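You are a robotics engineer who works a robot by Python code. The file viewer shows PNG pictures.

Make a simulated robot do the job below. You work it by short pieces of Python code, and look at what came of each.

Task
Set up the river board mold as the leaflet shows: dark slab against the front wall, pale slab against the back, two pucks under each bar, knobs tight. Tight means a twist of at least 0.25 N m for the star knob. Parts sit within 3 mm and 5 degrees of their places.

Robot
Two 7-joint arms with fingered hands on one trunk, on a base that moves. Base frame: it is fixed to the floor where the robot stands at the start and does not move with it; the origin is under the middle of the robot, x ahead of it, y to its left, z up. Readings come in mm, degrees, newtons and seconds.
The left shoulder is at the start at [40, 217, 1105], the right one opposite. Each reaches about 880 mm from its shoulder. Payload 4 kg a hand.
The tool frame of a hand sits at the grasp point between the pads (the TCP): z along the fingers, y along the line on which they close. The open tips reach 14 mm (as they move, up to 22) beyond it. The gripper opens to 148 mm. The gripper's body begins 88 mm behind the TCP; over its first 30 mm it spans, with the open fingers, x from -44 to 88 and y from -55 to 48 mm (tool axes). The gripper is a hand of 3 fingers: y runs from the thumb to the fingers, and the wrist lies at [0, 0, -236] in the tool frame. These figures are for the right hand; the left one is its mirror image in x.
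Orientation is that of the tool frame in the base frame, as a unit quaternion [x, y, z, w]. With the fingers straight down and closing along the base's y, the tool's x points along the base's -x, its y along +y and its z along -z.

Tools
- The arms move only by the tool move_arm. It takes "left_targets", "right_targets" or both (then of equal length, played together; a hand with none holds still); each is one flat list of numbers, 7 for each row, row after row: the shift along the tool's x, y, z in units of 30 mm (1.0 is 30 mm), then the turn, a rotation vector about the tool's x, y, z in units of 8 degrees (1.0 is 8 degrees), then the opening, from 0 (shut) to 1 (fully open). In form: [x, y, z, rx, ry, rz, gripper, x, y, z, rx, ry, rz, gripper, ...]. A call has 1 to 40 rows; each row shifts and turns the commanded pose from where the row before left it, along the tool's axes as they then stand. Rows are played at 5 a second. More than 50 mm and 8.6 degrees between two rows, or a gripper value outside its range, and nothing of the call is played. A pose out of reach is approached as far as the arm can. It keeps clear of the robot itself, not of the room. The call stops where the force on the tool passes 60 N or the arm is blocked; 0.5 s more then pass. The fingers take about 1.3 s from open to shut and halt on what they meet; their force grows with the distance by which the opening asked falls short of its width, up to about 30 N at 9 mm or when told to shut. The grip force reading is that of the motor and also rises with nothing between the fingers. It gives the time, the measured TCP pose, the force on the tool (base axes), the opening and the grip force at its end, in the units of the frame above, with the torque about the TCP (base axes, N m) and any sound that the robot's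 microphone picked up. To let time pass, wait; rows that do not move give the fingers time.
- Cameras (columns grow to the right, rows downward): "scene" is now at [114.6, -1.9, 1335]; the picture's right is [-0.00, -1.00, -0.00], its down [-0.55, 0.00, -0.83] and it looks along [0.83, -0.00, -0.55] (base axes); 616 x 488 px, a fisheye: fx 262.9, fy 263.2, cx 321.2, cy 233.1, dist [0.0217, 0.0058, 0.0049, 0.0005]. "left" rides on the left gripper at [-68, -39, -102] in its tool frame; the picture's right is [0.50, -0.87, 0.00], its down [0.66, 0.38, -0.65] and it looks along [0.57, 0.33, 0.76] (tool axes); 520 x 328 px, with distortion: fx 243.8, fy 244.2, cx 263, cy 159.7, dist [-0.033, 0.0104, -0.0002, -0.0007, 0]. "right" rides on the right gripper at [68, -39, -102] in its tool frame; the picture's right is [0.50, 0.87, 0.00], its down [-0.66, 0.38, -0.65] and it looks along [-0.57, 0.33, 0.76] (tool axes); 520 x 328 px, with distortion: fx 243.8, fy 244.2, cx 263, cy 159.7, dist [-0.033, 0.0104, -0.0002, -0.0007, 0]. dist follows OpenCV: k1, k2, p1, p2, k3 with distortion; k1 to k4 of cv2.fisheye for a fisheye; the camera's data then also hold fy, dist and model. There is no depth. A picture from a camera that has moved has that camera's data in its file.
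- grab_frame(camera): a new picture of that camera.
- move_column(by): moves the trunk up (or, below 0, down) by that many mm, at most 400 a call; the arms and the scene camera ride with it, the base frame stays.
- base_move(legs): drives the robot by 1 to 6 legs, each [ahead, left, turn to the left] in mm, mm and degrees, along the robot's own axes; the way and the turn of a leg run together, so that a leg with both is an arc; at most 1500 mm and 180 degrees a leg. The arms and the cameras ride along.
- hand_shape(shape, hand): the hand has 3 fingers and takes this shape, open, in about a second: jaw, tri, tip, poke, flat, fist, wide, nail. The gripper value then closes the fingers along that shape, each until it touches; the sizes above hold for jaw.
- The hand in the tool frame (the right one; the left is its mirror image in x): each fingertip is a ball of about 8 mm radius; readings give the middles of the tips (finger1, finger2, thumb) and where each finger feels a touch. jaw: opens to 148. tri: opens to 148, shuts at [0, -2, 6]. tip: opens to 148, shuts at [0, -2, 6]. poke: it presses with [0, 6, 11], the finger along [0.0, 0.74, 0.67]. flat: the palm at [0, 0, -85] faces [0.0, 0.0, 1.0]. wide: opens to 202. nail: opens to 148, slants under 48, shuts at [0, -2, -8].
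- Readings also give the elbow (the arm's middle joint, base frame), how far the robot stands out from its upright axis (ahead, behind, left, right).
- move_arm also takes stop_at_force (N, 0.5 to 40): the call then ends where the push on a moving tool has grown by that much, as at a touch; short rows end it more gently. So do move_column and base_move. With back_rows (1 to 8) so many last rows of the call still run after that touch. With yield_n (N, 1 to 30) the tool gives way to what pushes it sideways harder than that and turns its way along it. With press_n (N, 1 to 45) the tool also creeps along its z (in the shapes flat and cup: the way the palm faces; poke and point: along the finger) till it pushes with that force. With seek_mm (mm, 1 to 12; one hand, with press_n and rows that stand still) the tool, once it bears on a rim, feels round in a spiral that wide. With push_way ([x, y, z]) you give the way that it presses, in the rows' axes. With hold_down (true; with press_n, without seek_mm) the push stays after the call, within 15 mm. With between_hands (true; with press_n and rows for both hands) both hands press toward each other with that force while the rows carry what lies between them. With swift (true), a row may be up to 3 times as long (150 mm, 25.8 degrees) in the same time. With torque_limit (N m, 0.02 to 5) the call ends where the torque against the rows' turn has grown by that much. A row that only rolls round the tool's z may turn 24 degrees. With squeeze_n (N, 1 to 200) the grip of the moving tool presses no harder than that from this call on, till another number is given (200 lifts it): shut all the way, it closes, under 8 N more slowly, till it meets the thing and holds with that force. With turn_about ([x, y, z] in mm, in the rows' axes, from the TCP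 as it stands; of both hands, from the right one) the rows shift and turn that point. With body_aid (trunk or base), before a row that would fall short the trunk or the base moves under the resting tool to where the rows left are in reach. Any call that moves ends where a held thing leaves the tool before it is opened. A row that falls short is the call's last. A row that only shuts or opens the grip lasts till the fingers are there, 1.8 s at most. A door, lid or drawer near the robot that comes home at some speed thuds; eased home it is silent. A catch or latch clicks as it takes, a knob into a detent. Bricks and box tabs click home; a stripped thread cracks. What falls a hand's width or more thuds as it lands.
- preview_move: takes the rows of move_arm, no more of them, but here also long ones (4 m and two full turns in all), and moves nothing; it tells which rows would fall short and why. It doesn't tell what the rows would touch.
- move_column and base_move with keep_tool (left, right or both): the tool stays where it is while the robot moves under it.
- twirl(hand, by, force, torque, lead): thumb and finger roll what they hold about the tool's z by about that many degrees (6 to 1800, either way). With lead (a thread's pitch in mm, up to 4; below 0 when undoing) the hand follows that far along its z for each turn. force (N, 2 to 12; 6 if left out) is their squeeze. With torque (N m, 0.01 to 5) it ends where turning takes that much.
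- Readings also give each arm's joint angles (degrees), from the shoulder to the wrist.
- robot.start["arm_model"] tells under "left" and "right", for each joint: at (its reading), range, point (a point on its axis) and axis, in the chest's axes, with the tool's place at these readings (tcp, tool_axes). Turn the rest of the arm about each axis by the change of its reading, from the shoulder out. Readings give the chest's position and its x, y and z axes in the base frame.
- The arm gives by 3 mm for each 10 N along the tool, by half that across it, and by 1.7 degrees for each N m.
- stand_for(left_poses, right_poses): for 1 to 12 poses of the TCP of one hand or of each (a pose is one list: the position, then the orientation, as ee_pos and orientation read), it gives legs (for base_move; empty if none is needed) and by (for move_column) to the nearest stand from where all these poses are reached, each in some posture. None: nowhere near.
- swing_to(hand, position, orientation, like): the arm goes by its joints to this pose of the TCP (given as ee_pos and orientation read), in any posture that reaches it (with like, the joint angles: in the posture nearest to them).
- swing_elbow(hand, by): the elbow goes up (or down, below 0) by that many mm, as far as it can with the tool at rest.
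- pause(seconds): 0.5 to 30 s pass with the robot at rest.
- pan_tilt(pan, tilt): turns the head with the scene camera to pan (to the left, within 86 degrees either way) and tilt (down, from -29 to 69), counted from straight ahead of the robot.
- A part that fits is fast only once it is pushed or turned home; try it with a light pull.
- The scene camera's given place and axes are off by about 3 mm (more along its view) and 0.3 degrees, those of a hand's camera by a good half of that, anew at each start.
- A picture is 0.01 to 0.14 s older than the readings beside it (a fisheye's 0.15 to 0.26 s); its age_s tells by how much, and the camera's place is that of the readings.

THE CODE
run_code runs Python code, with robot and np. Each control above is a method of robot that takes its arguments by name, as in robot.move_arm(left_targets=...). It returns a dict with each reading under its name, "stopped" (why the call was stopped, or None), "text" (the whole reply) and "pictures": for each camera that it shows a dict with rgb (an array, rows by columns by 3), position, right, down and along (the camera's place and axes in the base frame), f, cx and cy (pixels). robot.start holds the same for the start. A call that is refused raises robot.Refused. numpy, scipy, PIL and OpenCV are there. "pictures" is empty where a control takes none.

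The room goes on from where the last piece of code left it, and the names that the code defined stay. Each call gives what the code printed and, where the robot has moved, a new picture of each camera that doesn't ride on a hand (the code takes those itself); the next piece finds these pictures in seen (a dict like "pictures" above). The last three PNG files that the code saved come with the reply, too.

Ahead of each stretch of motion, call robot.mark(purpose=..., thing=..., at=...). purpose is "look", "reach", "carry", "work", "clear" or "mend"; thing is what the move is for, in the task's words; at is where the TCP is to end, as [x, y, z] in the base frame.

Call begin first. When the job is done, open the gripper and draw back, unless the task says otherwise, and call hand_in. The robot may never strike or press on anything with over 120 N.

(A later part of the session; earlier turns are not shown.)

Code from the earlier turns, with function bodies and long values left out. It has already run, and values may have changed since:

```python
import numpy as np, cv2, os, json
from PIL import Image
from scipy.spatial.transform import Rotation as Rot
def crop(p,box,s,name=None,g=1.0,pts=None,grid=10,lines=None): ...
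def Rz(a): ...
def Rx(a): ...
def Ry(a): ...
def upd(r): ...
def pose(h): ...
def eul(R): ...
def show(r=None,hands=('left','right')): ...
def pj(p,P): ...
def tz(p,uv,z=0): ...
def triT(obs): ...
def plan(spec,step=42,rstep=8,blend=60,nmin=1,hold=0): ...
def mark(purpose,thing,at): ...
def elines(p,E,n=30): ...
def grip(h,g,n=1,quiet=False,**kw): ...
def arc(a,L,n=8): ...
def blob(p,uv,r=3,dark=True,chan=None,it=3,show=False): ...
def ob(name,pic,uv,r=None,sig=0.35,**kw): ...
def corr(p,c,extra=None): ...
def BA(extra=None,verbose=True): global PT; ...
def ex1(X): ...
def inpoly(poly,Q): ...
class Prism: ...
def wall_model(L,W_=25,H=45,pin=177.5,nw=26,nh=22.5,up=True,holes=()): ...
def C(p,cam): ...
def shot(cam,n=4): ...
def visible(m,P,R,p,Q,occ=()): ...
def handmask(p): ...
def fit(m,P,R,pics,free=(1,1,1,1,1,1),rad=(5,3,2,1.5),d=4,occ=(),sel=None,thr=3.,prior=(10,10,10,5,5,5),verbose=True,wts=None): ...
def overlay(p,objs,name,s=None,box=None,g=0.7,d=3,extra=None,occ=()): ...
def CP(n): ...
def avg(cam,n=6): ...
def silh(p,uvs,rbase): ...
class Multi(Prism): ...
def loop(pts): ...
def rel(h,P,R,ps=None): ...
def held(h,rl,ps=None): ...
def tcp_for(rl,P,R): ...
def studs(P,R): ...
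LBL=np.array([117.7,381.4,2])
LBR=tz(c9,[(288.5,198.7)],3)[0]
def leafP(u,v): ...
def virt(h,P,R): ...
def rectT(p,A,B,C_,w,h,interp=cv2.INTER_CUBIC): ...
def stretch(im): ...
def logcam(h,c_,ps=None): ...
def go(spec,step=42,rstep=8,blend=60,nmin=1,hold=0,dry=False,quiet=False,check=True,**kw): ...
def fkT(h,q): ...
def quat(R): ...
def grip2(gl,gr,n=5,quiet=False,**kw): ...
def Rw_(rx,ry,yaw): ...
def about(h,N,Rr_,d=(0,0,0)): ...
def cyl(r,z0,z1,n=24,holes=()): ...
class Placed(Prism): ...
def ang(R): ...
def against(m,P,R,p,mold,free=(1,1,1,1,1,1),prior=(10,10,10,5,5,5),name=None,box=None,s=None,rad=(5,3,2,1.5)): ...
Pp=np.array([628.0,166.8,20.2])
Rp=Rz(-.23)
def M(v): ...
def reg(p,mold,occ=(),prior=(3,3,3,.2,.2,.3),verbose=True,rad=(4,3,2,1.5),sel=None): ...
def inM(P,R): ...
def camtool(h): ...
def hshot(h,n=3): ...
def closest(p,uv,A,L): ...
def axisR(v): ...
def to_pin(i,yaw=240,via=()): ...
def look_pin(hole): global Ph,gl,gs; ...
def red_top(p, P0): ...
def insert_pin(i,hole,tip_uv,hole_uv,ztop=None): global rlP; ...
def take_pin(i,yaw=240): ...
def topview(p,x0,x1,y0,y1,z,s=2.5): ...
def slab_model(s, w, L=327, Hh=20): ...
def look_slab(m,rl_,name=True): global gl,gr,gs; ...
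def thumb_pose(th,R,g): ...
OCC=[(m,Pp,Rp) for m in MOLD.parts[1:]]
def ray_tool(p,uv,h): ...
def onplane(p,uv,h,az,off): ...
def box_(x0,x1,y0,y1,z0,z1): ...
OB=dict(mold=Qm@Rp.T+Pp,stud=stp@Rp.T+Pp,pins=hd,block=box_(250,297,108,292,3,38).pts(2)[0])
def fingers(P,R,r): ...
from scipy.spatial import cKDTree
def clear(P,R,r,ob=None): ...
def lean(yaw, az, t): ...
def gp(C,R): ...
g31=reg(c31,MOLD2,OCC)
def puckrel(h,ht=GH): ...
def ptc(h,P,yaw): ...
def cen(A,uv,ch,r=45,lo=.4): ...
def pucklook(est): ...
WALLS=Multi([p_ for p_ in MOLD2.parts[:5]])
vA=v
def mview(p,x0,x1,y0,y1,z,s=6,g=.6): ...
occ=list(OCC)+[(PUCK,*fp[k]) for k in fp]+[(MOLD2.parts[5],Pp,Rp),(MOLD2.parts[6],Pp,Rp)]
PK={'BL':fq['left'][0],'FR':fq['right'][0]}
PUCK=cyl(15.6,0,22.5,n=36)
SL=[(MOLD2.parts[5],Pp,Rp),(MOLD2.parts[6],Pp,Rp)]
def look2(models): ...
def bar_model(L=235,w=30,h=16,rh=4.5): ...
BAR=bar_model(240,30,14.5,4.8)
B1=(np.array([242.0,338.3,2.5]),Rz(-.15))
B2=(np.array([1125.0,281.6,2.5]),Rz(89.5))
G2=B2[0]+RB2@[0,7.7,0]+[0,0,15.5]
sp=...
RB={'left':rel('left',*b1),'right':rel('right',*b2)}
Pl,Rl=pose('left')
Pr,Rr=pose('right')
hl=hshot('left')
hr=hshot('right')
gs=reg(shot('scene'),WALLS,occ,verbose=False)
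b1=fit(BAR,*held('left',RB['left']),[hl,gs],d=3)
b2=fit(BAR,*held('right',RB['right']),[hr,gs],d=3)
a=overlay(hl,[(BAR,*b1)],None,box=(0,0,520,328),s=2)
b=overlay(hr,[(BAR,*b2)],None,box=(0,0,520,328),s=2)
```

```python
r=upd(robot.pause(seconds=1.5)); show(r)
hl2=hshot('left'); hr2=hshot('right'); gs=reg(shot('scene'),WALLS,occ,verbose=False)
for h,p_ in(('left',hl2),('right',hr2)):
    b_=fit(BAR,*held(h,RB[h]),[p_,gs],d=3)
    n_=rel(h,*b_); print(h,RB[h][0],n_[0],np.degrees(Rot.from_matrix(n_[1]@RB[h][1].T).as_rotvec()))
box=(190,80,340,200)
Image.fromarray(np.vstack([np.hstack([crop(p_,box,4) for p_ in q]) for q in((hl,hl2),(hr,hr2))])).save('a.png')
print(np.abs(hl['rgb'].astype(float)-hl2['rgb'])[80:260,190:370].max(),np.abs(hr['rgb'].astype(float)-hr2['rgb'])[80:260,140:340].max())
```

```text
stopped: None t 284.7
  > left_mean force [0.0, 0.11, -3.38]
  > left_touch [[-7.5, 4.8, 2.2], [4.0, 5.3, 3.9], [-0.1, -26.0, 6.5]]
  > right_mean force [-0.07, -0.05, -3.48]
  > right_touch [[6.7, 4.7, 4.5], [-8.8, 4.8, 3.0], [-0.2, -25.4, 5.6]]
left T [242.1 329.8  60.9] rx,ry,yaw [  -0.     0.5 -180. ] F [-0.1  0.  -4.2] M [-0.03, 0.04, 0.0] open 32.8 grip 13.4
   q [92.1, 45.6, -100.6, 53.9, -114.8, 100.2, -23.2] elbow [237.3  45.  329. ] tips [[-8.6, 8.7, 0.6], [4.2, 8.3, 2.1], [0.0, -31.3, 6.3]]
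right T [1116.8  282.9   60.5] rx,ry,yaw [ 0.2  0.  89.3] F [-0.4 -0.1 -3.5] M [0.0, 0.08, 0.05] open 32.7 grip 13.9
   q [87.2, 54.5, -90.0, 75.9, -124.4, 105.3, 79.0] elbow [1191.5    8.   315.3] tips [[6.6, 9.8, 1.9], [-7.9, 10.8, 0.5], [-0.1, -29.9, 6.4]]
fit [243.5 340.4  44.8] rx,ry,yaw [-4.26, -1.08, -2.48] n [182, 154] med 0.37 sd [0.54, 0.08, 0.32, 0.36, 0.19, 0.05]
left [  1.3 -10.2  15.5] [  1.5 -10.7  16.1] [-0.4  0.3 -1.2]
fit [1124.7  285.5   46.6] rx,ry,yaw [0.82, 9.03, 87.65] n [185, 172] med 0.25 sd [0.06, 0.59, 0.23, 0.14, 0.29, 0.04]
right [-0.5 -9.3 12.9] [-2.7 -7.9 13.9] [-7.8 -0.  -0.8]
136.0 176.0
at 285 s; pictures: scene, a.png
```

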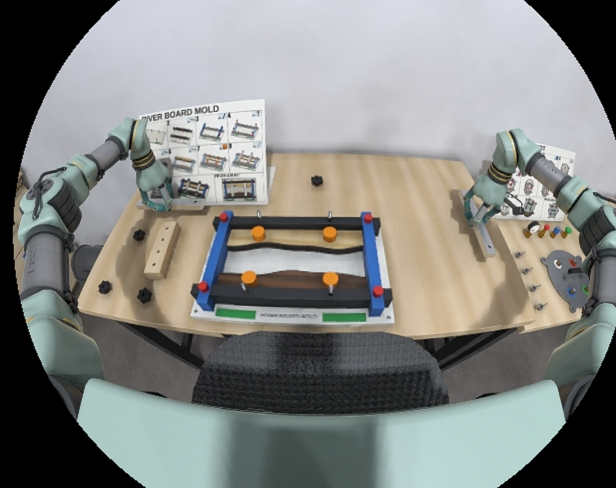

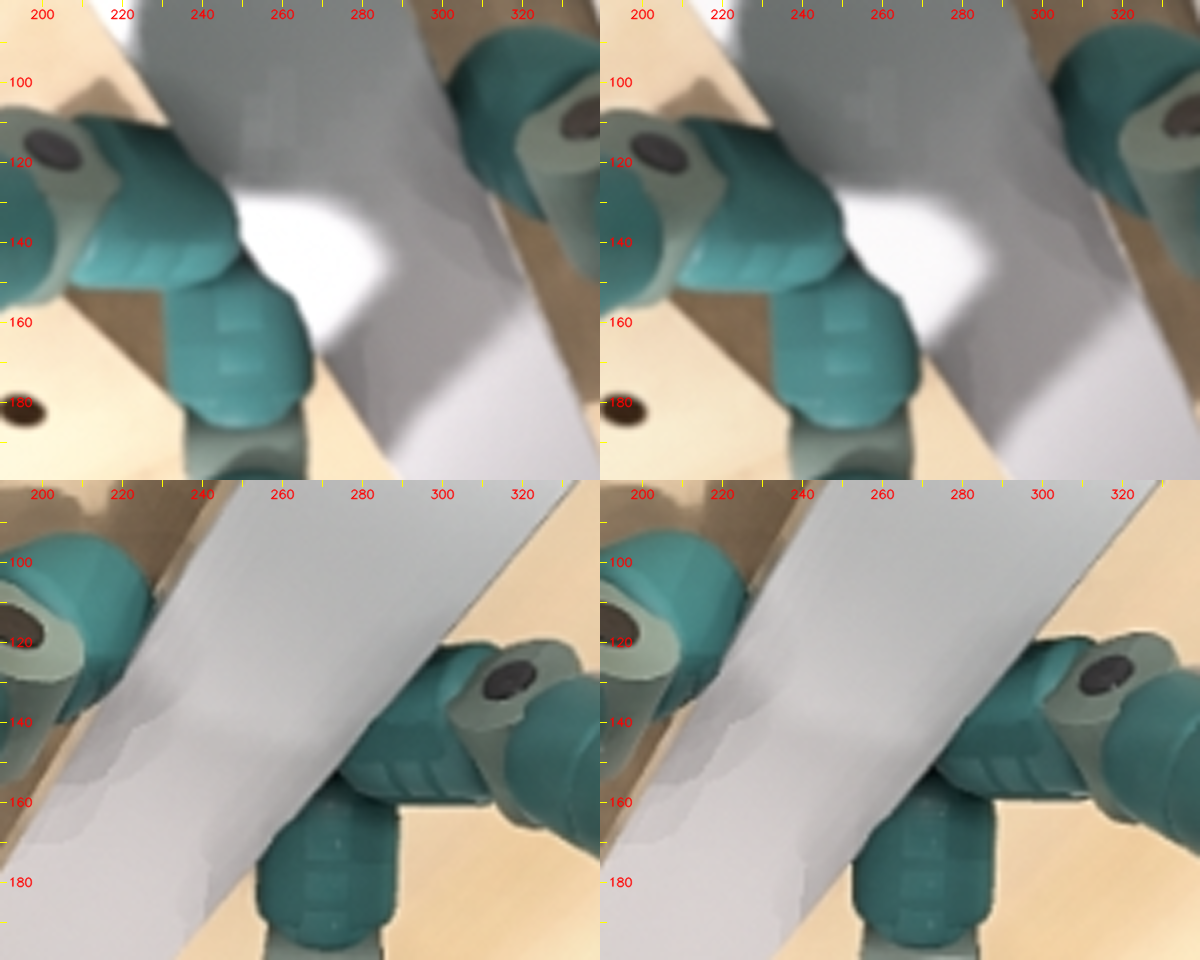

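```python
sp={}
for h,B in(('left',B1),('right',B2)):
    P,R=pose(h); C_=P+R@[0,-10,6]; Rr_=Rot.from_rotvec(R[:,0]*np.radians(6)).as_matrix()
    if (Rr_@R@[0,1,0])[2]>0: Rr_=Rr_.T
    P2,R2=about(h,C_,Rr_,[0,0,-35]); sp[h]=[(P2,R2,0,.4)]; print(h,eul(R2),P2,clear(P2+[0,0,-10],R2,31))
mark('mend','bars',sp['right'][0][0]+[0,0,-10])
go(sp,quiet=True)
PS0={h:pose(h) for h in sp}
r=go({h:[(PS0[h][0]+[0,0,-8],PS0[h][1],0,.15)] for h in sp},stop_at_force=8,blend=0)
for h in sp: print(h,pose(h)[0]-PS0[h][0])
```

```text
left [   6.     0.5 -180. ] [242.1 329.2  24.8] {'mold': 110.0, 'stud': 238.2, 'pins': 116.4, 'block': 2.9, 'pucks': 233.3, 'leaf': 13.7}
right [ 0.1 -6.  89.3] [1116.2  282.9   24.4] {'mold': 225.7, 'stud': 355.5, 'pins': 233.8, 'block': 775.2, 'pucks': 342.2, 'leaf': 539.3}
stopped: None t 286.9
  > left_touch [[-6.5, 4.2, 3.8], [4.1, 4.5, 5.2], [0.8, -27.0, 5.8]]
  > right_touch [[6.9, 4.9, 5.3], [-8.9, 3.8, 3.6], [0.1, -26.0, 5.6]]
  > left joints allow a turn about the tool's z of [160.0, -200.0]
  > right joints allow a turn about the tool's z of [100.0, -260.0]
left T [241.9 327.   17.9] rx,ry,yaw [   6.1    0.3 -179.9] F [ 0.5  0.9 -1.7] M [-0.06, 0.01, -0.03] open 32.9 grip 14.3
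   q [85.7, 50.3, -96.1, 62.5, -115.6, 88.2, -13.4] elbow [215.9  21.9 301. ] tips [[-8.6, 8.7, 0.6], [4.7, 8.9, 2.1], [0.6, -31.7, 5.5]]
right T [1115.6  281.2   16.8] rx,ry,yaw [ 0.  -6.  89.7] F [-0.1 -1.7 -1.8] M [-0.03, 0.01, 0.01] open 31.2 grip 14.2
   q [83.3, 52.5, -91.9, 77.7, -129.6, 101.8, 85.0] elbow [1182.8   16.2  294.7] tips [[7.5, 10.3, 2.4], [-8.7, 10.0, 3.0], [0.1, -29.6, 6.9]]
left [ 0.3 -0.7 -6.9]
right [-1.4 -2.  -6.8]
at 287 s; pictures: scene
```

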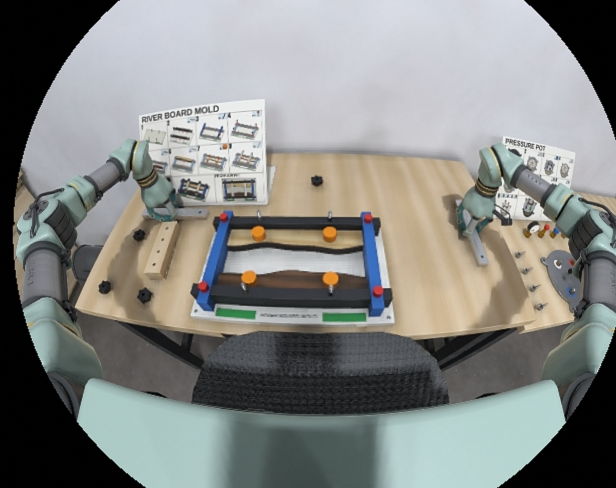

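```python
grip2(0,0,n=2,squeeze_n=3)
PS0={h:pose(h) for h in sp}
r=go({'left':[(PS0['left'][0]+[0,0,-7],PS0['left'][1],0,.12)],'right':[(PS0['right'][0]+[0,0,-5],PS0['right'][1],0,.12)]},stop_at_force=14,blend=0,hold=1)
for h in sp: print(h,pose(h)[0]-PS0[h][0])
hl2=hshot('left'); hr2=hshot('right')
Image.fromarray(np.hstack([crop(p_,box,4) for p_ in (hl2,hr2)])).save('a.png')
```

```text
stopped: None t 287.9
  > left_mean force [0.25, 0.68, -0.91]
  > left_touch [[-15.2, 3.2, 3.2], [9.5, 3.4, 5.2], [0.2, -27.9, 5.5]]
  > right_mean force [0.27, 0.06, -1.46]
  > right_touch [[11.7, 5.0, 3.5], [-15.8, 4.7, 4.7], [0.2, -25.2, 5.6]]
  > left joints allow a turn about the tool's z of [160.0, -200.0]
  > right joints allow a turn about the tool's z of [100.0, -260.0]
left T [241.8 326.7  18.2] rx,ry,yaw [   6.1    0.3 -179.9] F [-0.7  0.3 -0.3] M [-0.03, 0.02, 0.0] open 34.7 grip 4.3
   q [85.7, 50.3, -96.1, 62.5, -115.5, 88.2, -13.6] elbow [215.9  21.9 301. ] tips [[-14.8, 10.7, 3.2], [8.2, 9.8, 4.0], [0.6, -31.7, 5.5]]
right T [1115.9  281.6   17.1] rx,ry,yaw [-0.1 -6.1 89.7] F [ 0.6 -0.6 -1.6] M [-0.01, 0.0, -0.05] open 34.9 grip 3.4
   q [83.3, 52.4, -91.9, 77.4, -129.6, 101.8, 84.8] elbow [1179.7   17.4  293.4] tips [[11.9, 10.7, 3.9], [-16.8, 11.3, 5.1], [-0.3, -31.0, 7.5]]
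stopped: None t 288.9
  > left_touch [[-12.7, 12.0, 10.8], [8.3, 6.2, 7.2], [-0.2, -27.2, 5.7]]
  > right_touch [[11.2, 8.6, 7.9], [-13.0, 10.3, 9.8], [-0.5, -25.2, 6.0]]
  > left joints allow a turn about the tool's z of [160.0, -190.0]
  > right joints allow a turn about the tool's z of [100.0, -260.0]
left T [242.5 328.4  15.6] rx,ry,yaw [  6.4   0.1 179.8] F [ 0.4 -0.   7. ] M [-0.01, -0.0, -0.02] open 35.5 grip 3.0
   q [85.1, 50.1, -95.9, 62.1, -115.4, 87.5, -13.4] elbow [215.   23.5 299.6] tips [[-14.8, 10.7, 3.2], [9.7, 9.2, 2.7], [-0.6, -33.9, 7.0]]
right T [1115.8  281.8   16.2] rx,ry,yaw [ 0.1 -5.9 89.5] F [0.8 0.4 6.7] M [0.02, 0.11, -0.06] open 34.9 grip 2.8
   q [83.0, 52.2, -91.7, 76.9, -129.5, 101.4, 84.7] elbow [1182.4   14.8  297.2] tips [[12.0, 10.9, 3.4], [-16.0, 11.6, 3.3], [-0.3, -31.0, 7.5]]
left [ 0.8  1.7 -2.6]
right [-0.1  0.2 -0.9]
at 289 s; pictures: scene, a.png
```

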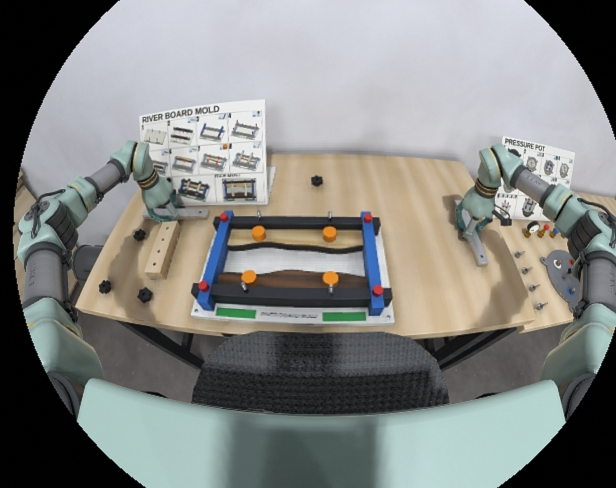

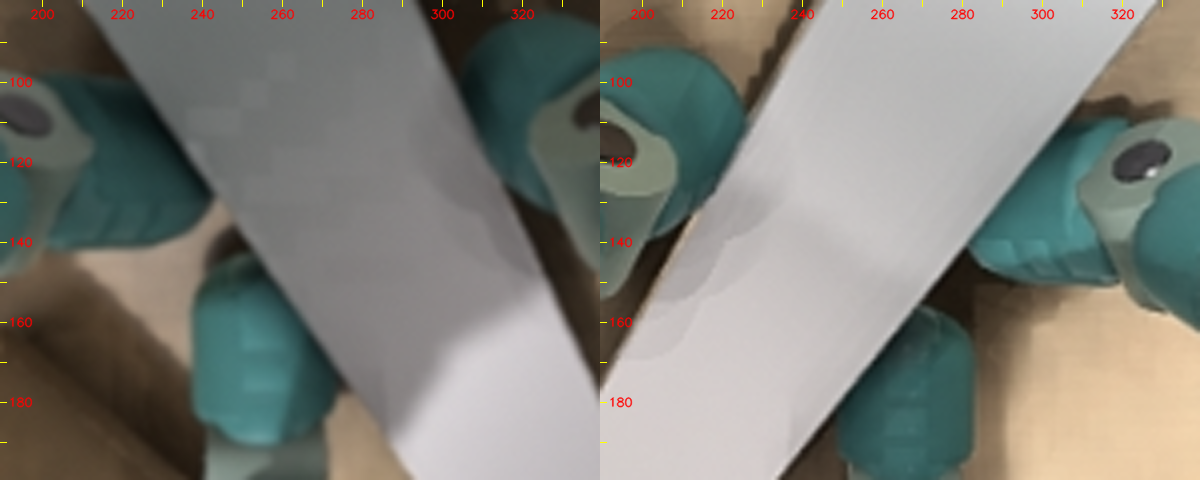

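```python
mark('carry','bars',M([85-7.7,0,58]))
grip2(0,0,n=2,squeeze_n=11,quiet=True)
Pl,Rl=pose('left'); Pr,Rr=pose('right')
go({'left':[(Pl+[0,0,12],Rl,0,.2),(Pl+[0,0,48],Rl,0,.45)],'right':[(Pr+[0,0,12],Rr,0,.2),(Pr+[0,0,48],Rr,0,.45)]},blend=3)
hl=hshot('left'); hr=hshot('right'); gs=reg(shot('scene'),WALLS,occ,verbose=False)
b1=fit(BAR,B1[0]+[0,0,45],B1[1],[hl,gs],d=3,prior=(10,10,10,2,3,5)); b2=fit(BAR,B2[0]+[0,0,45],B2[1],[hr,gs],d=3,prior=(10,10,10,3,2,5))
for h,b_ in(('left',b1),('right',b2)):
    RB[h]=rel(h,*b_); print(h,RB[h][0])
a=overlay(hl,[(BAR,*b1)],None,box=(130,0,400,270),s=2); b=overlay(hr,[(BAR,*b2)],None,box=(130,0,400,270),s=2)
Image.fromarray(np.hstack([a,b])).save('a.png')
Image.fromarray(np.hstack([crop(p_,box,4) for p_ in (hl,hr)])).save('b.png')
```

```text
stopped: None t 291.3
  > left_touch [[-10.7, 2.9, 5.5], [4.8, 4.4, 6.3], [0.6, -27.3, 6.5]]
  > right_touch [[7.1, 6.1, 5.7], [-9.4, 5.7, 4.8], [0.5, -24.0, 5.8]]
  > left joints allow a turn about the tool's z of [160.0, -210.0]
  > right joints allow a turn about the tool's z of [110.0, -260.0]
left T [242.9 327.5  59. ] rx,ry,yaw [  6.1   0.3 180. ] F [-0.1 -0.4 -4.9] M [-0.05, -0.01, 0.01] open 32.6 grip 11.1
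   q [90.6, 51.3, -97.1, 64.5, -116.3, 93.2, -14.7] elbow [212.8  20.7 323.5] tips [[-12.1, 9.1, 2.1], [5.4, 9.1, 2.7], [0.0, -31.8, 7.0]]
right T [1114.7  281.    59.5] rx,ry,yaw [-0.1 -6.  89.7] F [ 0.3 -0.3 -3.7] M [0.02, 0.06, -0.01] open 31.6 grip 11.9
   q [88.5, 53.2, -92.8, 78.9, -129.7, 107.1, 82.3] elbow [1182.9   14.2  314.8] tips [[6.8, 10.9, 3.5], [-9.3, 11.4, 1.9], [0.3, -28.7, 5.8]]
fit [244.1 340.3  49.3] rx,ry,yaw [1.85, -1.01, -2.42] n [181, 131] med 0.26 sd [0.39, 0.07, 0.2, 0.32, 0.15, 0.05]
fit [1124.1  282.2   48.8] rx,ry,yaw [0.59, 2.56, 88.21] n [185, 160] med 0.26 sd [0.06, 0.48, 0.22, 0.13, 0.36, 0.04]
left [  1.2 -11.7  11. ]
right [-1.2 -8.3 11.6]
at 291 s; pictures: scene, a.png, b.png
```

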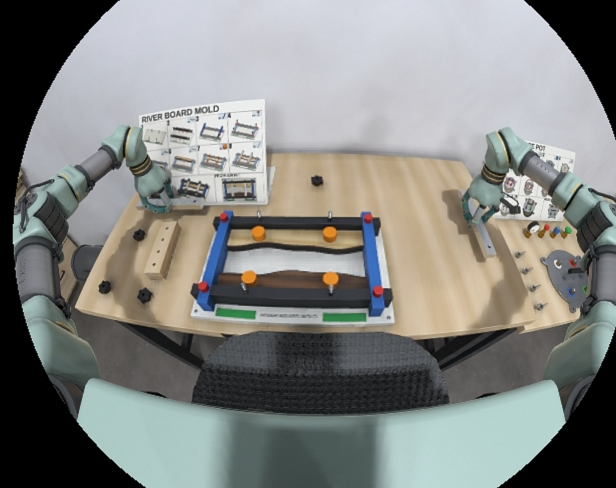

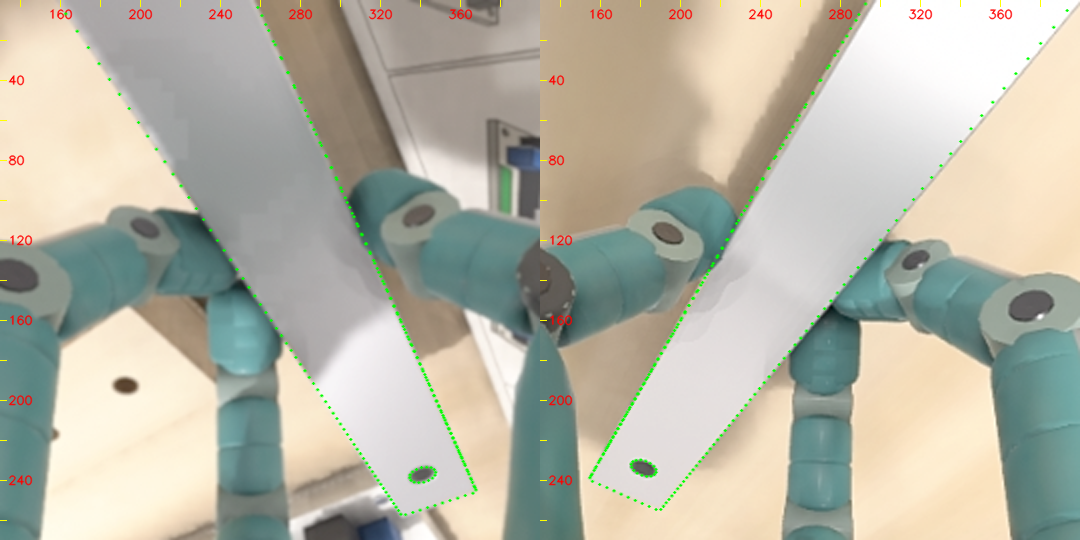

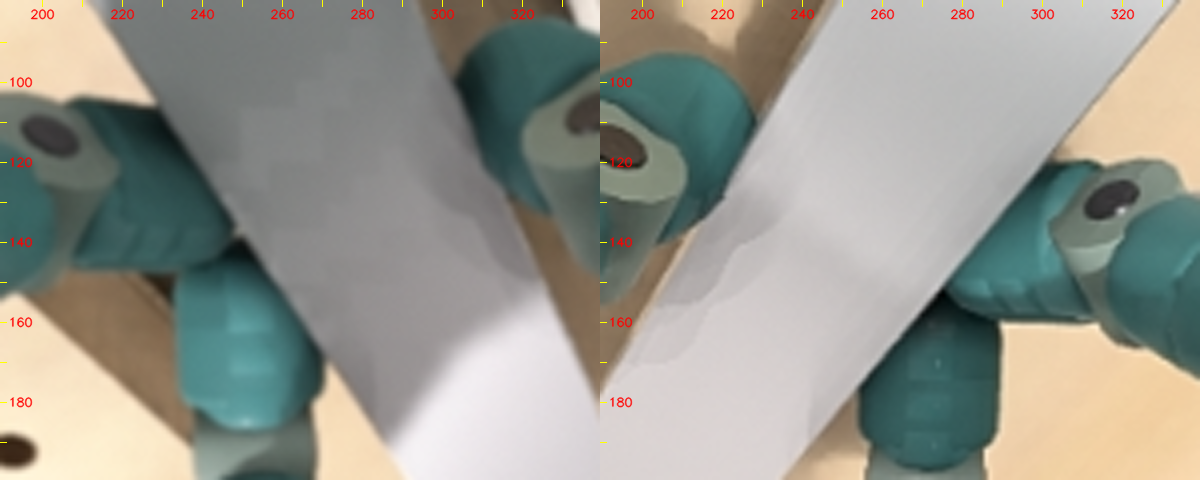

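```python
def btc(h,P,yaw,b): # keep present tilt, set the bar's yaw
    y0=eul(b[1])[2]; return tcp_for(RB[h],np.array(P,float),Rz(yaw-y0)@b[1])
YB=90-.23
hl_=M([-85,0,86]); 
sp={'left':[(*btc('left',b1[0]+[8,-8,50],0,b1),0),(*btc('left',[310,275,128],15,b1),0),(*btc('left',[470,190,125],75,b1),0),(*btc('left',hl_+[0,0,10],YB,b1),0),(*btc('left',hl_,YB,b1),0,.4)],
    'right':[(*btc('right',b2[0]+[-15,-5,55],89,b2),0),(*btc('right',[930,190,122],YB,b2),0)]}
pl=go(sp,dry=True,step=32,rstep=7)
cc={h:[min(clear(P,R,31).values()) for P,R,g in pl[h]] for h in pl}; print(cc)
def bclear(h,m,rl,pl,ob=None):
    out=[]
    for P,R,g in pl[h]:
        Pq,Rq=held(h,rl,(P,R)); Q=m.pts(3)[0]@Rq.T+Pq; out.append(round(float(min(cKDTree(o_).query(Q)[0].min() for o_ in (ob or OB).values()))))
    return out
cp={h:bclear(h,BAR,RB[h],pl) for h in pl}; print(cp)
assert min(min(c) for c in cc.values())>8 and min(min(c) for c in cp.values())>6
mark('carry','bars',btc('left',M([-85,0,43]),YB,b1)[0])
go(sp,step=32,rstep=7)
def barlook(h,est=None,box=None):
    est=est or held(h,RB[h])
    oc=list(OCC)+SL+[(PUCK,PK[k],np.eye(3)) for k in PK]+[(BAR,*held(k,RB[k])) for k in RB]+PLACED
    gs=reg(shot('scene',6),WALLS,oc,verbose=False); p0_=hshot(h); gh=reg(p0_,WALLS,oc,prior=(3,3,3,.3,.3,.3))
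    b_=fit(BAR,*est,[gh,gs],d=3,prior=(10,10,10,3,3,5))
    hs=[inM(b_[0]+b_[1]@[s*97.5,0,0],np.eye(3))[0] for s in(-1,1)]; print('bar',inM(*b_),'holes(bottom)',hs)
    sx=-85 if h=='left' else 85; tops=np.array([M([sx,y,z]) for y in(-97.5,97.5) for z in(74,)])
    overlay(gh,[(BAR,*b_),(WALLS,Pp,Rp)],'a.png',box=(0,0,520,328),s=2,extra=tops,occ=[(BAR,*b_)])
    overlay(gs,[(BAR,*b_)],'b.png',extra=tops)
    return b_,gh,gs
PLACED=[]
b1,gh,gs=barlook('left')
```

```text
33 rows: every row is in reach
left fingertips at the last pose, as now bent (base frame): [[1211.0, -531.0, 971.0], [1220.0, -516.0, 970.0], [1183.0, -499.0, 970.0]]
right fingertips at the last pose, as now bent (base frame): [[1574.0, -679.0, 985.0], [1565.0, -692.0, 987.0], [1535.0, -664.0, 987.0]]
{'left': [24.6, 34.6, 46.4, 56.4, 63.4, 69.1, 76.1, 78.9, 80.5, 82.2, 79.0, 73.8, 69.1, 65.2, 62.6, 61.3, 60.7, 58.7, 58.0, 58.7, 57.9, 57.6, 58.5, 57.3, 57.7, 60.0, 57.5, 54.3, 52.5, 52.5, 53.0, 47.9, 45.1], 'right': [233.6, 229.0, 225.0, 221.9, 219.0, 216.1, 214.2, 213.3, 213.5, 214.8, 217.0, 220.0, 223.7, 228.3, 233.5, 239.4, 245.6, 251.6, 251.2, 247.1, 243.0, 239.1, 235.7, 232.9, 230.8, 229.4, 216.0, 191.0, 166.9, 145.4, 126.5, 111.3, 104.6]}
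{'left': [39, 47, 57, 63, 61, 59, 59, 61, 63, 65, 65, 66, 66, 65, 65, 65, 65, 65, 62, 59, 56, 53, 49, 46, 42, 38, 31, 25, 23, 21, 15, 10, 7], 'right': [261, 256, 246, 233, 220, 207, 194, 183, 174, 166, 161, 158, 158, 157, 156, 156, 158, 162, 169, 176, 184, 193, 204, 215, 227, 239, 229, 205, 179, 151, 125, 102, 92]}
stopped: None t 299.2
  > left_touch [[-12.6, 2.6, 4.7], [5.1, 2.6, 6.6], [0.0, -26.8, 6.3]]
  > right_touch [[7.3, 6.0, 3.7], [-9.6, 5.6, 3.9], [0.2, -24.8, 5.3]]
  > left joints allow a turn about the tool's z of [310.0, -70.0]
  > right joints allow a turn about the tool's z of [270.0, -110.0]
left T [554.6 165.8 114. ] rx,ry,yaw [  0.2   6.2 -92.8] F [-0.2  0.1 -2.6] M [-0.03, -0.01, 0.03] open 32.8 grip 10.6
   q [88.7, 32.0, -83.5, 114.9, -135.2, 127.3, 124.3] elbow [308.5  90.4 320.4] tips [[-13.5, 8.0, 2.5], [5.2, 9.0, 2.9], [0.0, -31.8, 7.0]]
right T [941.4 192.8 129.9] rx,ry,yaw [  0.2   5.8 -92.5] F [-0.3  0.3 -2.9] M [-0.01, -0.04, 0.02] open 31.7 grip 11.1
   q [102.7, 52.5, -99.8, 110.6, -110.5, 99.1, -60.6] elbow [1182.3   10.4  378.8] tips [[6.1, 10.5, 3.4], [-10.2, 10.7, 2.3], [-0.4, -29.7, 7.0]]
fit [627.7 166.3  21.3] rx,ry,yaw [0.67, -0.34, -0.57] n [266] med 0.22 sd [0.17, 0.1, 0.17, 0.13, 0.09, 0.09]
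fit [542.5 166.3 103.2] rx,ry,yaw [2.45, 0.24, 85.9] n [123, 107] med 0.2 sd [0.25, 0.4, 0.22, 0.15, 1.12, 0.07]
bar (array([-85.5,  -0.9,  83. ]), array([ 2.5,  0.2, 86.1])) holes(bottom) [array([-92.1, -98.1,  78.8]), array([-78.9,  96.3,  87.1])]
at 299 s; pictures: scene, a.png, b.png
```

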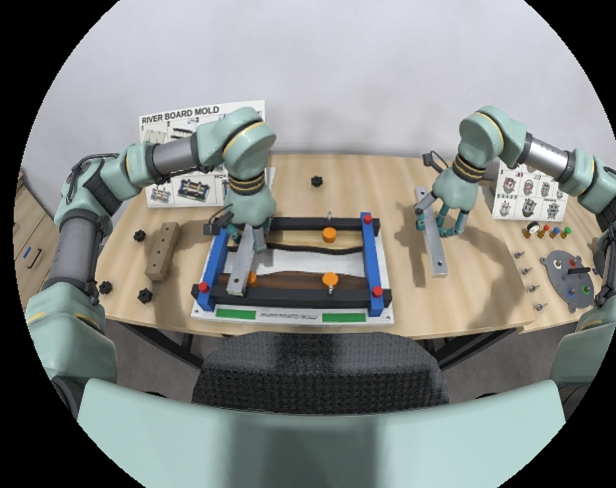

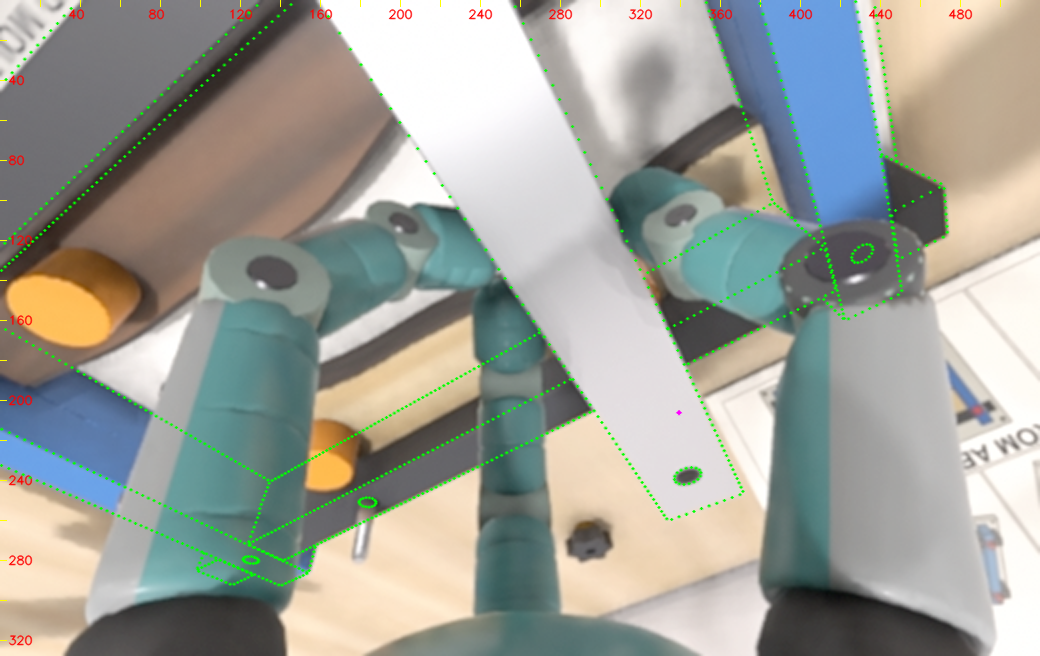

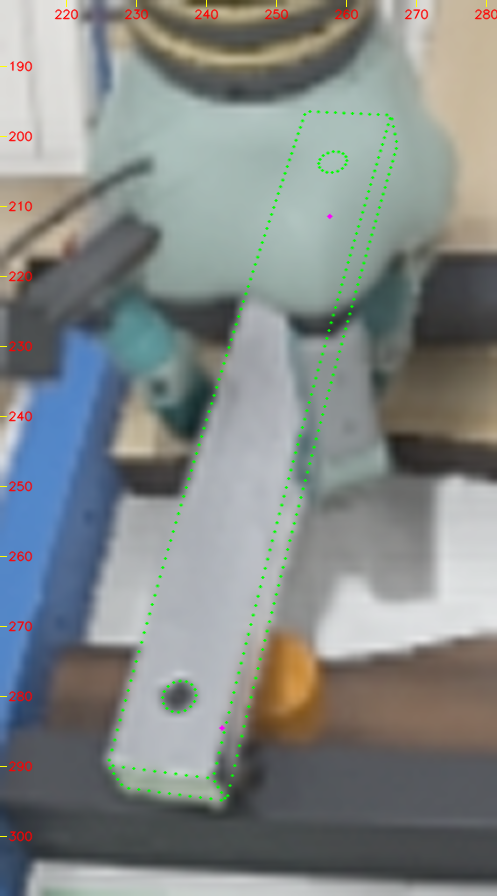

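```python
def yawof(R): return np.degrees(np.arctan2(R[1,0],R[0,0]))
for p_,uv,xy in((vA['leftw'],(310.3,133.5),(-85,97.5)),(vA['rightw'],(307,137),(85,-97.5)),(gh,(179.5,278.5),(85,97.5)),(g31,(243.0,283.0),(-85,-97.5)),(g31,(331,285.5),(85,-97.5))):
    zs=np.arange(66,84,.25); e=np.linalg.norm(pj(p_,np.array([M([*xy,z]) for z in zs]))-uv,axis=1); print(zs[e.argmin()],e.min().round(2))
P,R=pose('left'); print(P,b1[0],rel('left',*b1)[0],RB['left'][0])
crop(g31,(235,275,255,297),30,'a.png',pts=pj(g31,np.array([M([-85,-97.5,z]) for z in(42,74)])))
```

```text
74.25 1.75
73.5 1.05
72.5 1.17
74.25 0.56
74.75 0.23
[554.6 165.8 114. ] [542.5 166.3 103.2] [ -0.1 -10.9  12.1] [  1.2 -11.7  11. ]
at 299 s; pictures: a.png
```

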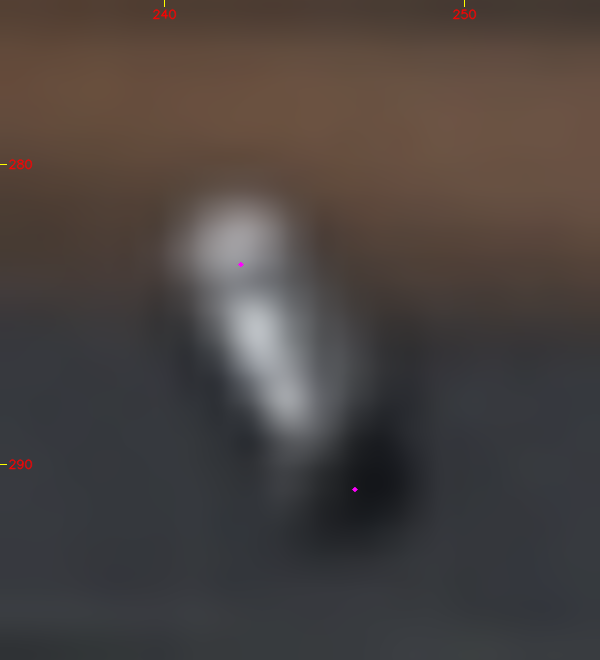

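```python
def barcorr(h,b,z,fp_=1.,fr_=0.,sx=None):
    sx=sx or (-85 if h=='left' else 85)
    ax=b[1][:,0]*np.sign(b[1][1,0]); yaw=np.degrees(np.arctan2(ax[1],ax[0])); pit=np.degrees(np.arcsin(ax[2])); rol=np.degrees(np.arctan2(b[1][0,2],b[1][2,2]))
    Rr_=Ry(-rol*fr_)@Rx(-pit*fp_)@Rz(YB-yaw); d=M([sx,0,z])-b[0]; print('dyaw',round(YB-yaw,2),'pitch',round(pit,2),'roll',round(rol,2),'d',d)
    return about(h,b[0],Rr_,d)
RB['left']=rel('left',*b1)
P2,R2=barcorr('left',b1,80.5,.85)
go({'left':[(P2,R2,0,.3)]},nmin=3)
b1,gh,gs=barlook('left')
```

```text
dyaw 3.89 pitch 2.42 roll 0.24 d [ 0.5  0.9 -2.5]
stopped: None t 300.1
  > left_touch [[-13.0, 3.0, 5.8], [6.3, 3.2, 5.5], [0.4, -27.1, 5.2]]
  > right_touch [[7.0, 5.2, 3.4], [-9.7, 5.2, 4.0], [0.7, -24.8, 6.0]]
  > left joints allow a turn about the tool's z of [310.0, -70.0]
left T [554.1 166.7 113.4] rx,ry,yaw [ -2.5   6.1 -88.9] F [ 1.1  0.5 -3.5] M [-0.0, -0.04, 0.0] open 32.8 grip 11.0
   q [88.0, 31.4, -83.0, 112.0, -134.1, 128.4, 125.8] elbow [312.5  95.  318.3] tips [[-13.5, 8.0, 2.5], [5.2, 9.0, 2.9], [0.0, -31.8, 7.0]]
fit [626.1 165.8  22. ] rx,ry,yaw [0.97, -0.46, -0.76] n [249] med 0.27 sd [0.2, 0.12, 0.22, 0.16, 0.09, 0.09]
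fit [543.3 164.2 104.1] rx,ry,yaw [-0.1, 1.02, 89.84] n [108, 131] med 0.21 sd [0.22, 0.29, 0.22, 0.1, 1.04, 0.05]
bar (array([-84.6,  -2.9,  83.9]), array([-0.1,  1. , 90.1])) holes(bottom) [array([ -84.5, -100.4,   84.1]), array([-84.8,  94.6,  83.7])]
at 300 s; pictures: scene, a.png, b.png
```

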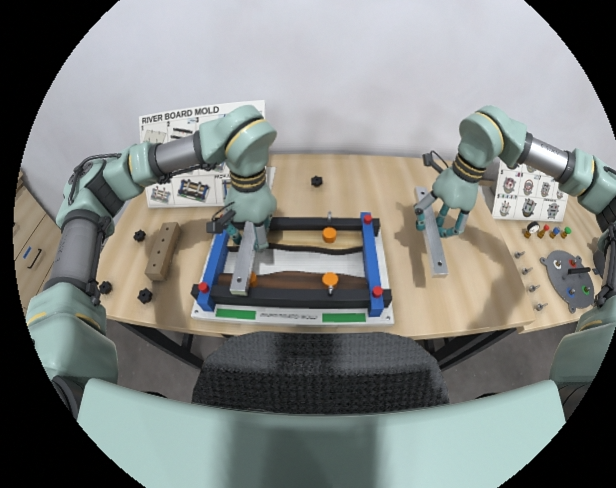

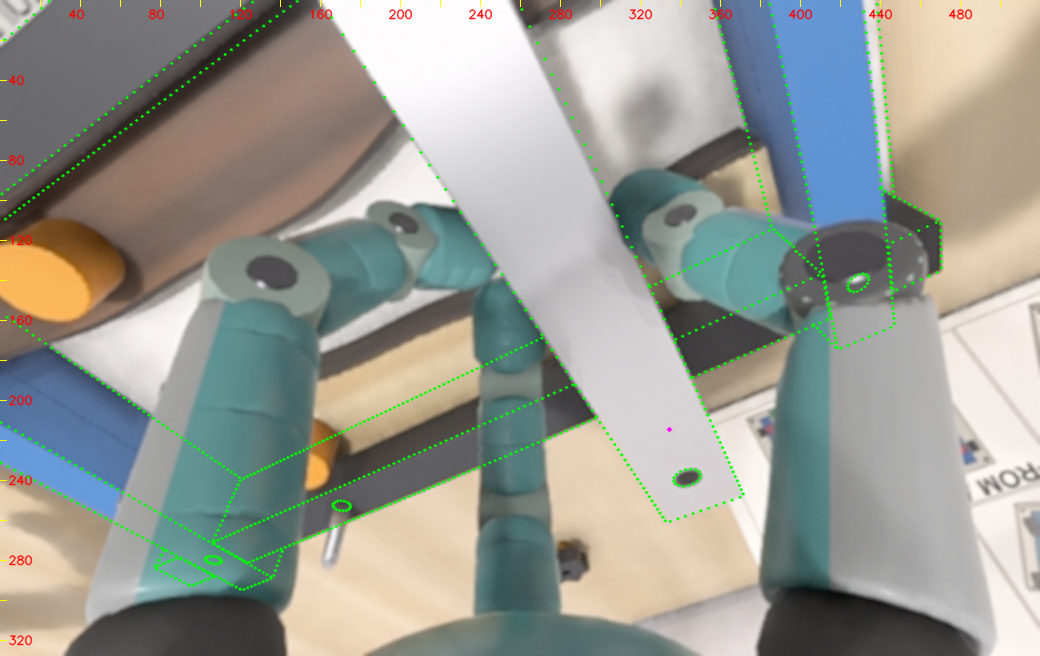

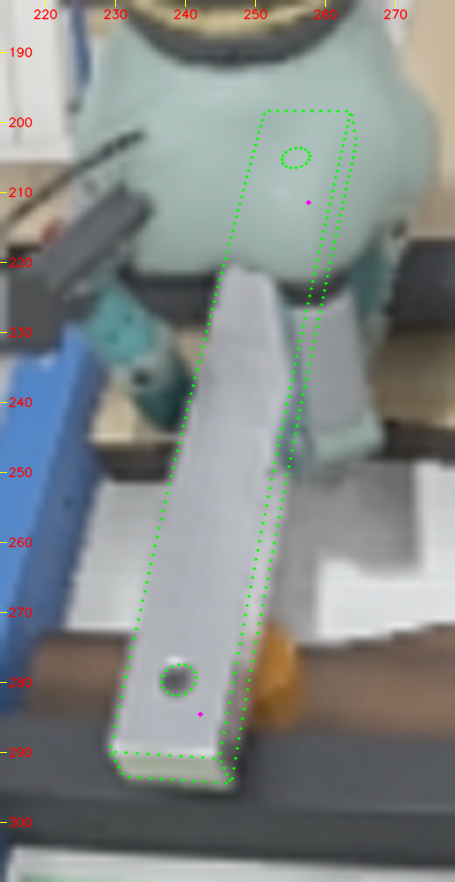

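```python
uh=blob(gh,(343.5,238.3),7); us=blob(gs,(239,279.8),2.6); print(uh,us)
for zf in(77,79,81,83,85):
    F_=tz(gs,us,20.2+zf+14.5)[0]
    zb=np.arange(70,95,.05); Bk=np.array([tz(gh,uh,20.2+z+14.5)[0] for z in zb]); i=np.abs(np.linalg.norm(Bk-F_,axis=1)-195).argmin()
    print(zf,inM(F_,np.eye(3))[0],inM(Bk[i],np.eye(3))[0],'zb',zb[i].round(1))
pr_=held('left',RB['left']); print('pred',inM(*pr_))
bb=fit(BAR,*pr_,[gh,gs],d=3,prior=(10,10,10,3,3,5),rad=(2,1.5,1.2)); print(inM(*bb))
bb2=fit(BAR,*pr_,[gh,gs],d=3,prior=(10,10,10,3,3,5),rad=(3,2,1.5),sel=lambda Q:(np.abs(Q[:,0])>25)); print(inM(*bb2))
overlay(gh,[(BAR,*bb)],'a.png',box=(150,0,400,280),s=4,g=1.6,extra=np.array([M([-85,97.5,74])]))
overlay(gs,[(BAR,*bb)],'b.png',box=(220,240,270,300),s=14,extra=np.array([M([-85,-97.5,74])]))
```

```text
(np.float64(343.47), np.float64(238.57)) (np.float64(238.66), np.float64(279.79))
77 [-87.6 -96.9  91.5] [-84.5  98.   96.2] zb 81.7
79 [-86.9 -98.   93.5] [-84.6  96.9  96.9] zb 82.4
81 [-86.1 -99.1  95.5] [-84.6  95.9  97.6] zb 83.1
83 [ -85.4 -100.2   97.5] [-84.7  94.8  98.3] zb 83.8
85 [ -84.7 -101.3   99.5] [-84.8  93.7  99. ] zb 84.5
pred (array([-86. ,  -1.3,  82.4]), array([ 0.2,  0.2, 90.2]))
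fit [543.4 164.3 104.1] rx,ry,yaw [-0.1, 0.99, 89.84] n [109, 128] med 0.21 sd [0.22, 0.3, 0.22, 0.1, 1.04, 0.05]
(array([-84.6,  -2.9,  83.9]), array([-0.1,  1. , 90.1]))
fit [543.4 164.2 104.1] rx,ry,yaw [-0.1, 0.66, 89.84] n [103, 128] med 0.22 sd [0.22, 0.29, 0.22, 0.1, 1.07, 0.05]
(array([-84.6,  -3. ,  83.9]), array([-0.1,  0.7, 90.1]))
at 300 s; pictures: a.png, b.png
```

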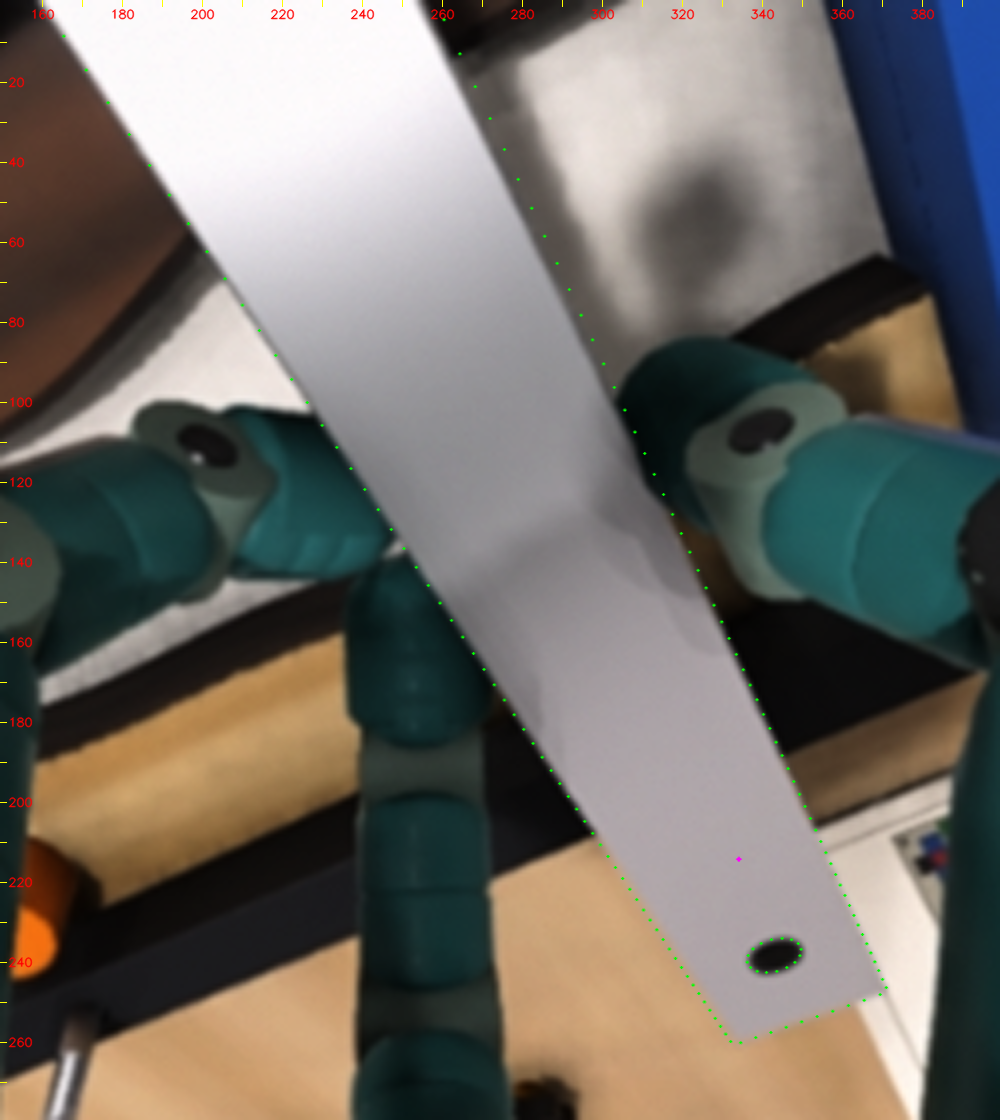

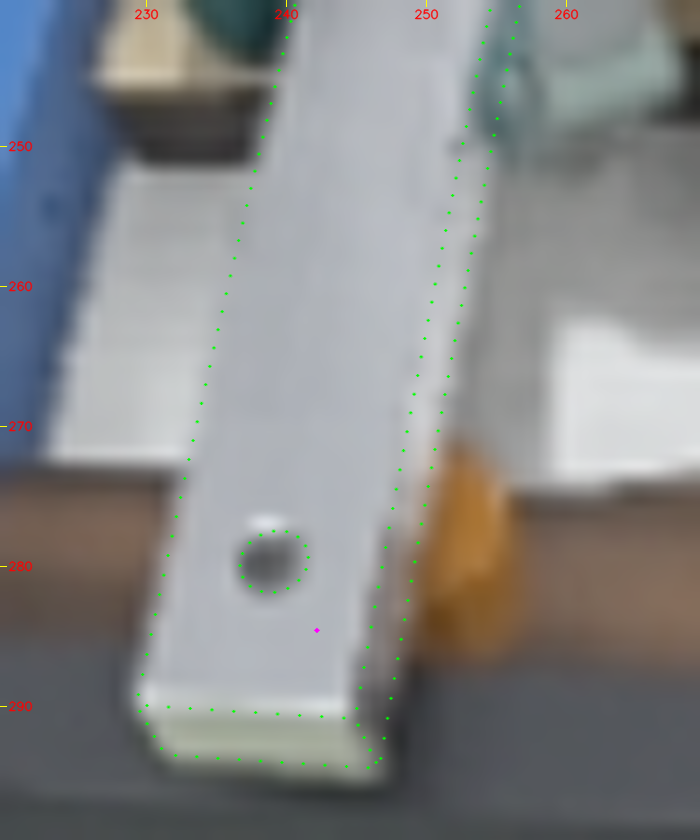

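```python
for H_ in(14.5,16):
    m=bar_model(240,30,H_,4.8)
    for w_ in([1,.01],[1,.3],[1,.6]):
        bb=fit(m,M([-85.5,-1,81+14.5-H_]),Rx(1)@Rz(90),[gh,gs],d=1.5,prior=(10,10,10,3,3,5),rad=(4,3,2,1.5),wts=w_,verbose=False)
        print(H_,w_,inM(*bb),[inM(bb[0]+bb[1]@[s*97.5,0,0],np.eye(3))[0] for s in(-1,1)])
bb=fit(BAR,M([-85.5,-1,81]),Rx(1)@Rz(90),[gh,gs],d=1.5,prior=(10,10,10,3,3,5),rad=(4,3,2,1.5),wts=[1,.3])
overlay(gh,[(BAR,*bb)],'a.png',box=(150,0,400,280),s=3,g=1.6)
overlay(gs,[(BAR,*bb)],'b.png',box=(220,240,270,300),s=12)
```

```text
14.5 [1, 0.01] (array([-83.8,  -0.5,  80.1]), array([ 1.2,  0.7, 90.6])) [array([-82.7, -98. ,  78. ]), array([-84.9,  96.9,  82.3])]
14.5 [1, 0.3] (array([-84.1,  -1. ,  80.4]), array([ 1.2,  1.8, 90.7])) [array([-83. , -98.5,  78.3]), array([-85.1,  96.5,  82.5])]
14.5 [1, 0.6] (array([-84.8,  -2.8,  83.7]), array([-0.1,  2.1, 90.1])) [array([ -84.6, -100.3,   83.7]), array([-85. ,  94.7,  83.6])]
16 [1, 0.01] (array([-83.8,  -0.5,  78.6]), array([ 1.2,  0.6, 90.6])) [array([-82.7, -98. ,  76.5]), array([-84.9,  97. ,  80.8])]
16 [1, 0.3] (array([-84.1,  -0.8,  78.9]), array([ 1.2,  1.8, 90.7])) [array([-83. , -98.2,  76.9]), array([-85.2,  96.7,  80.9])]
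16 [1, 0.6] (array([-84.9,  -2.7,  82.4]), array([-0.2,  2.2, 90.1])) [array([ -84.8, -100.2,   82.7]), array([-85.1,  94.8,  82.1])]
fit [543.9 166.1 100.6] rx,ry,yaw [1.22, 1.76, 90.45] n [338, 192] med 0.24 sd [0.07, 0.49, 0.26, 0.15, 0.32, 0.03]
at 300 s; pictures: a.png, b.png
```

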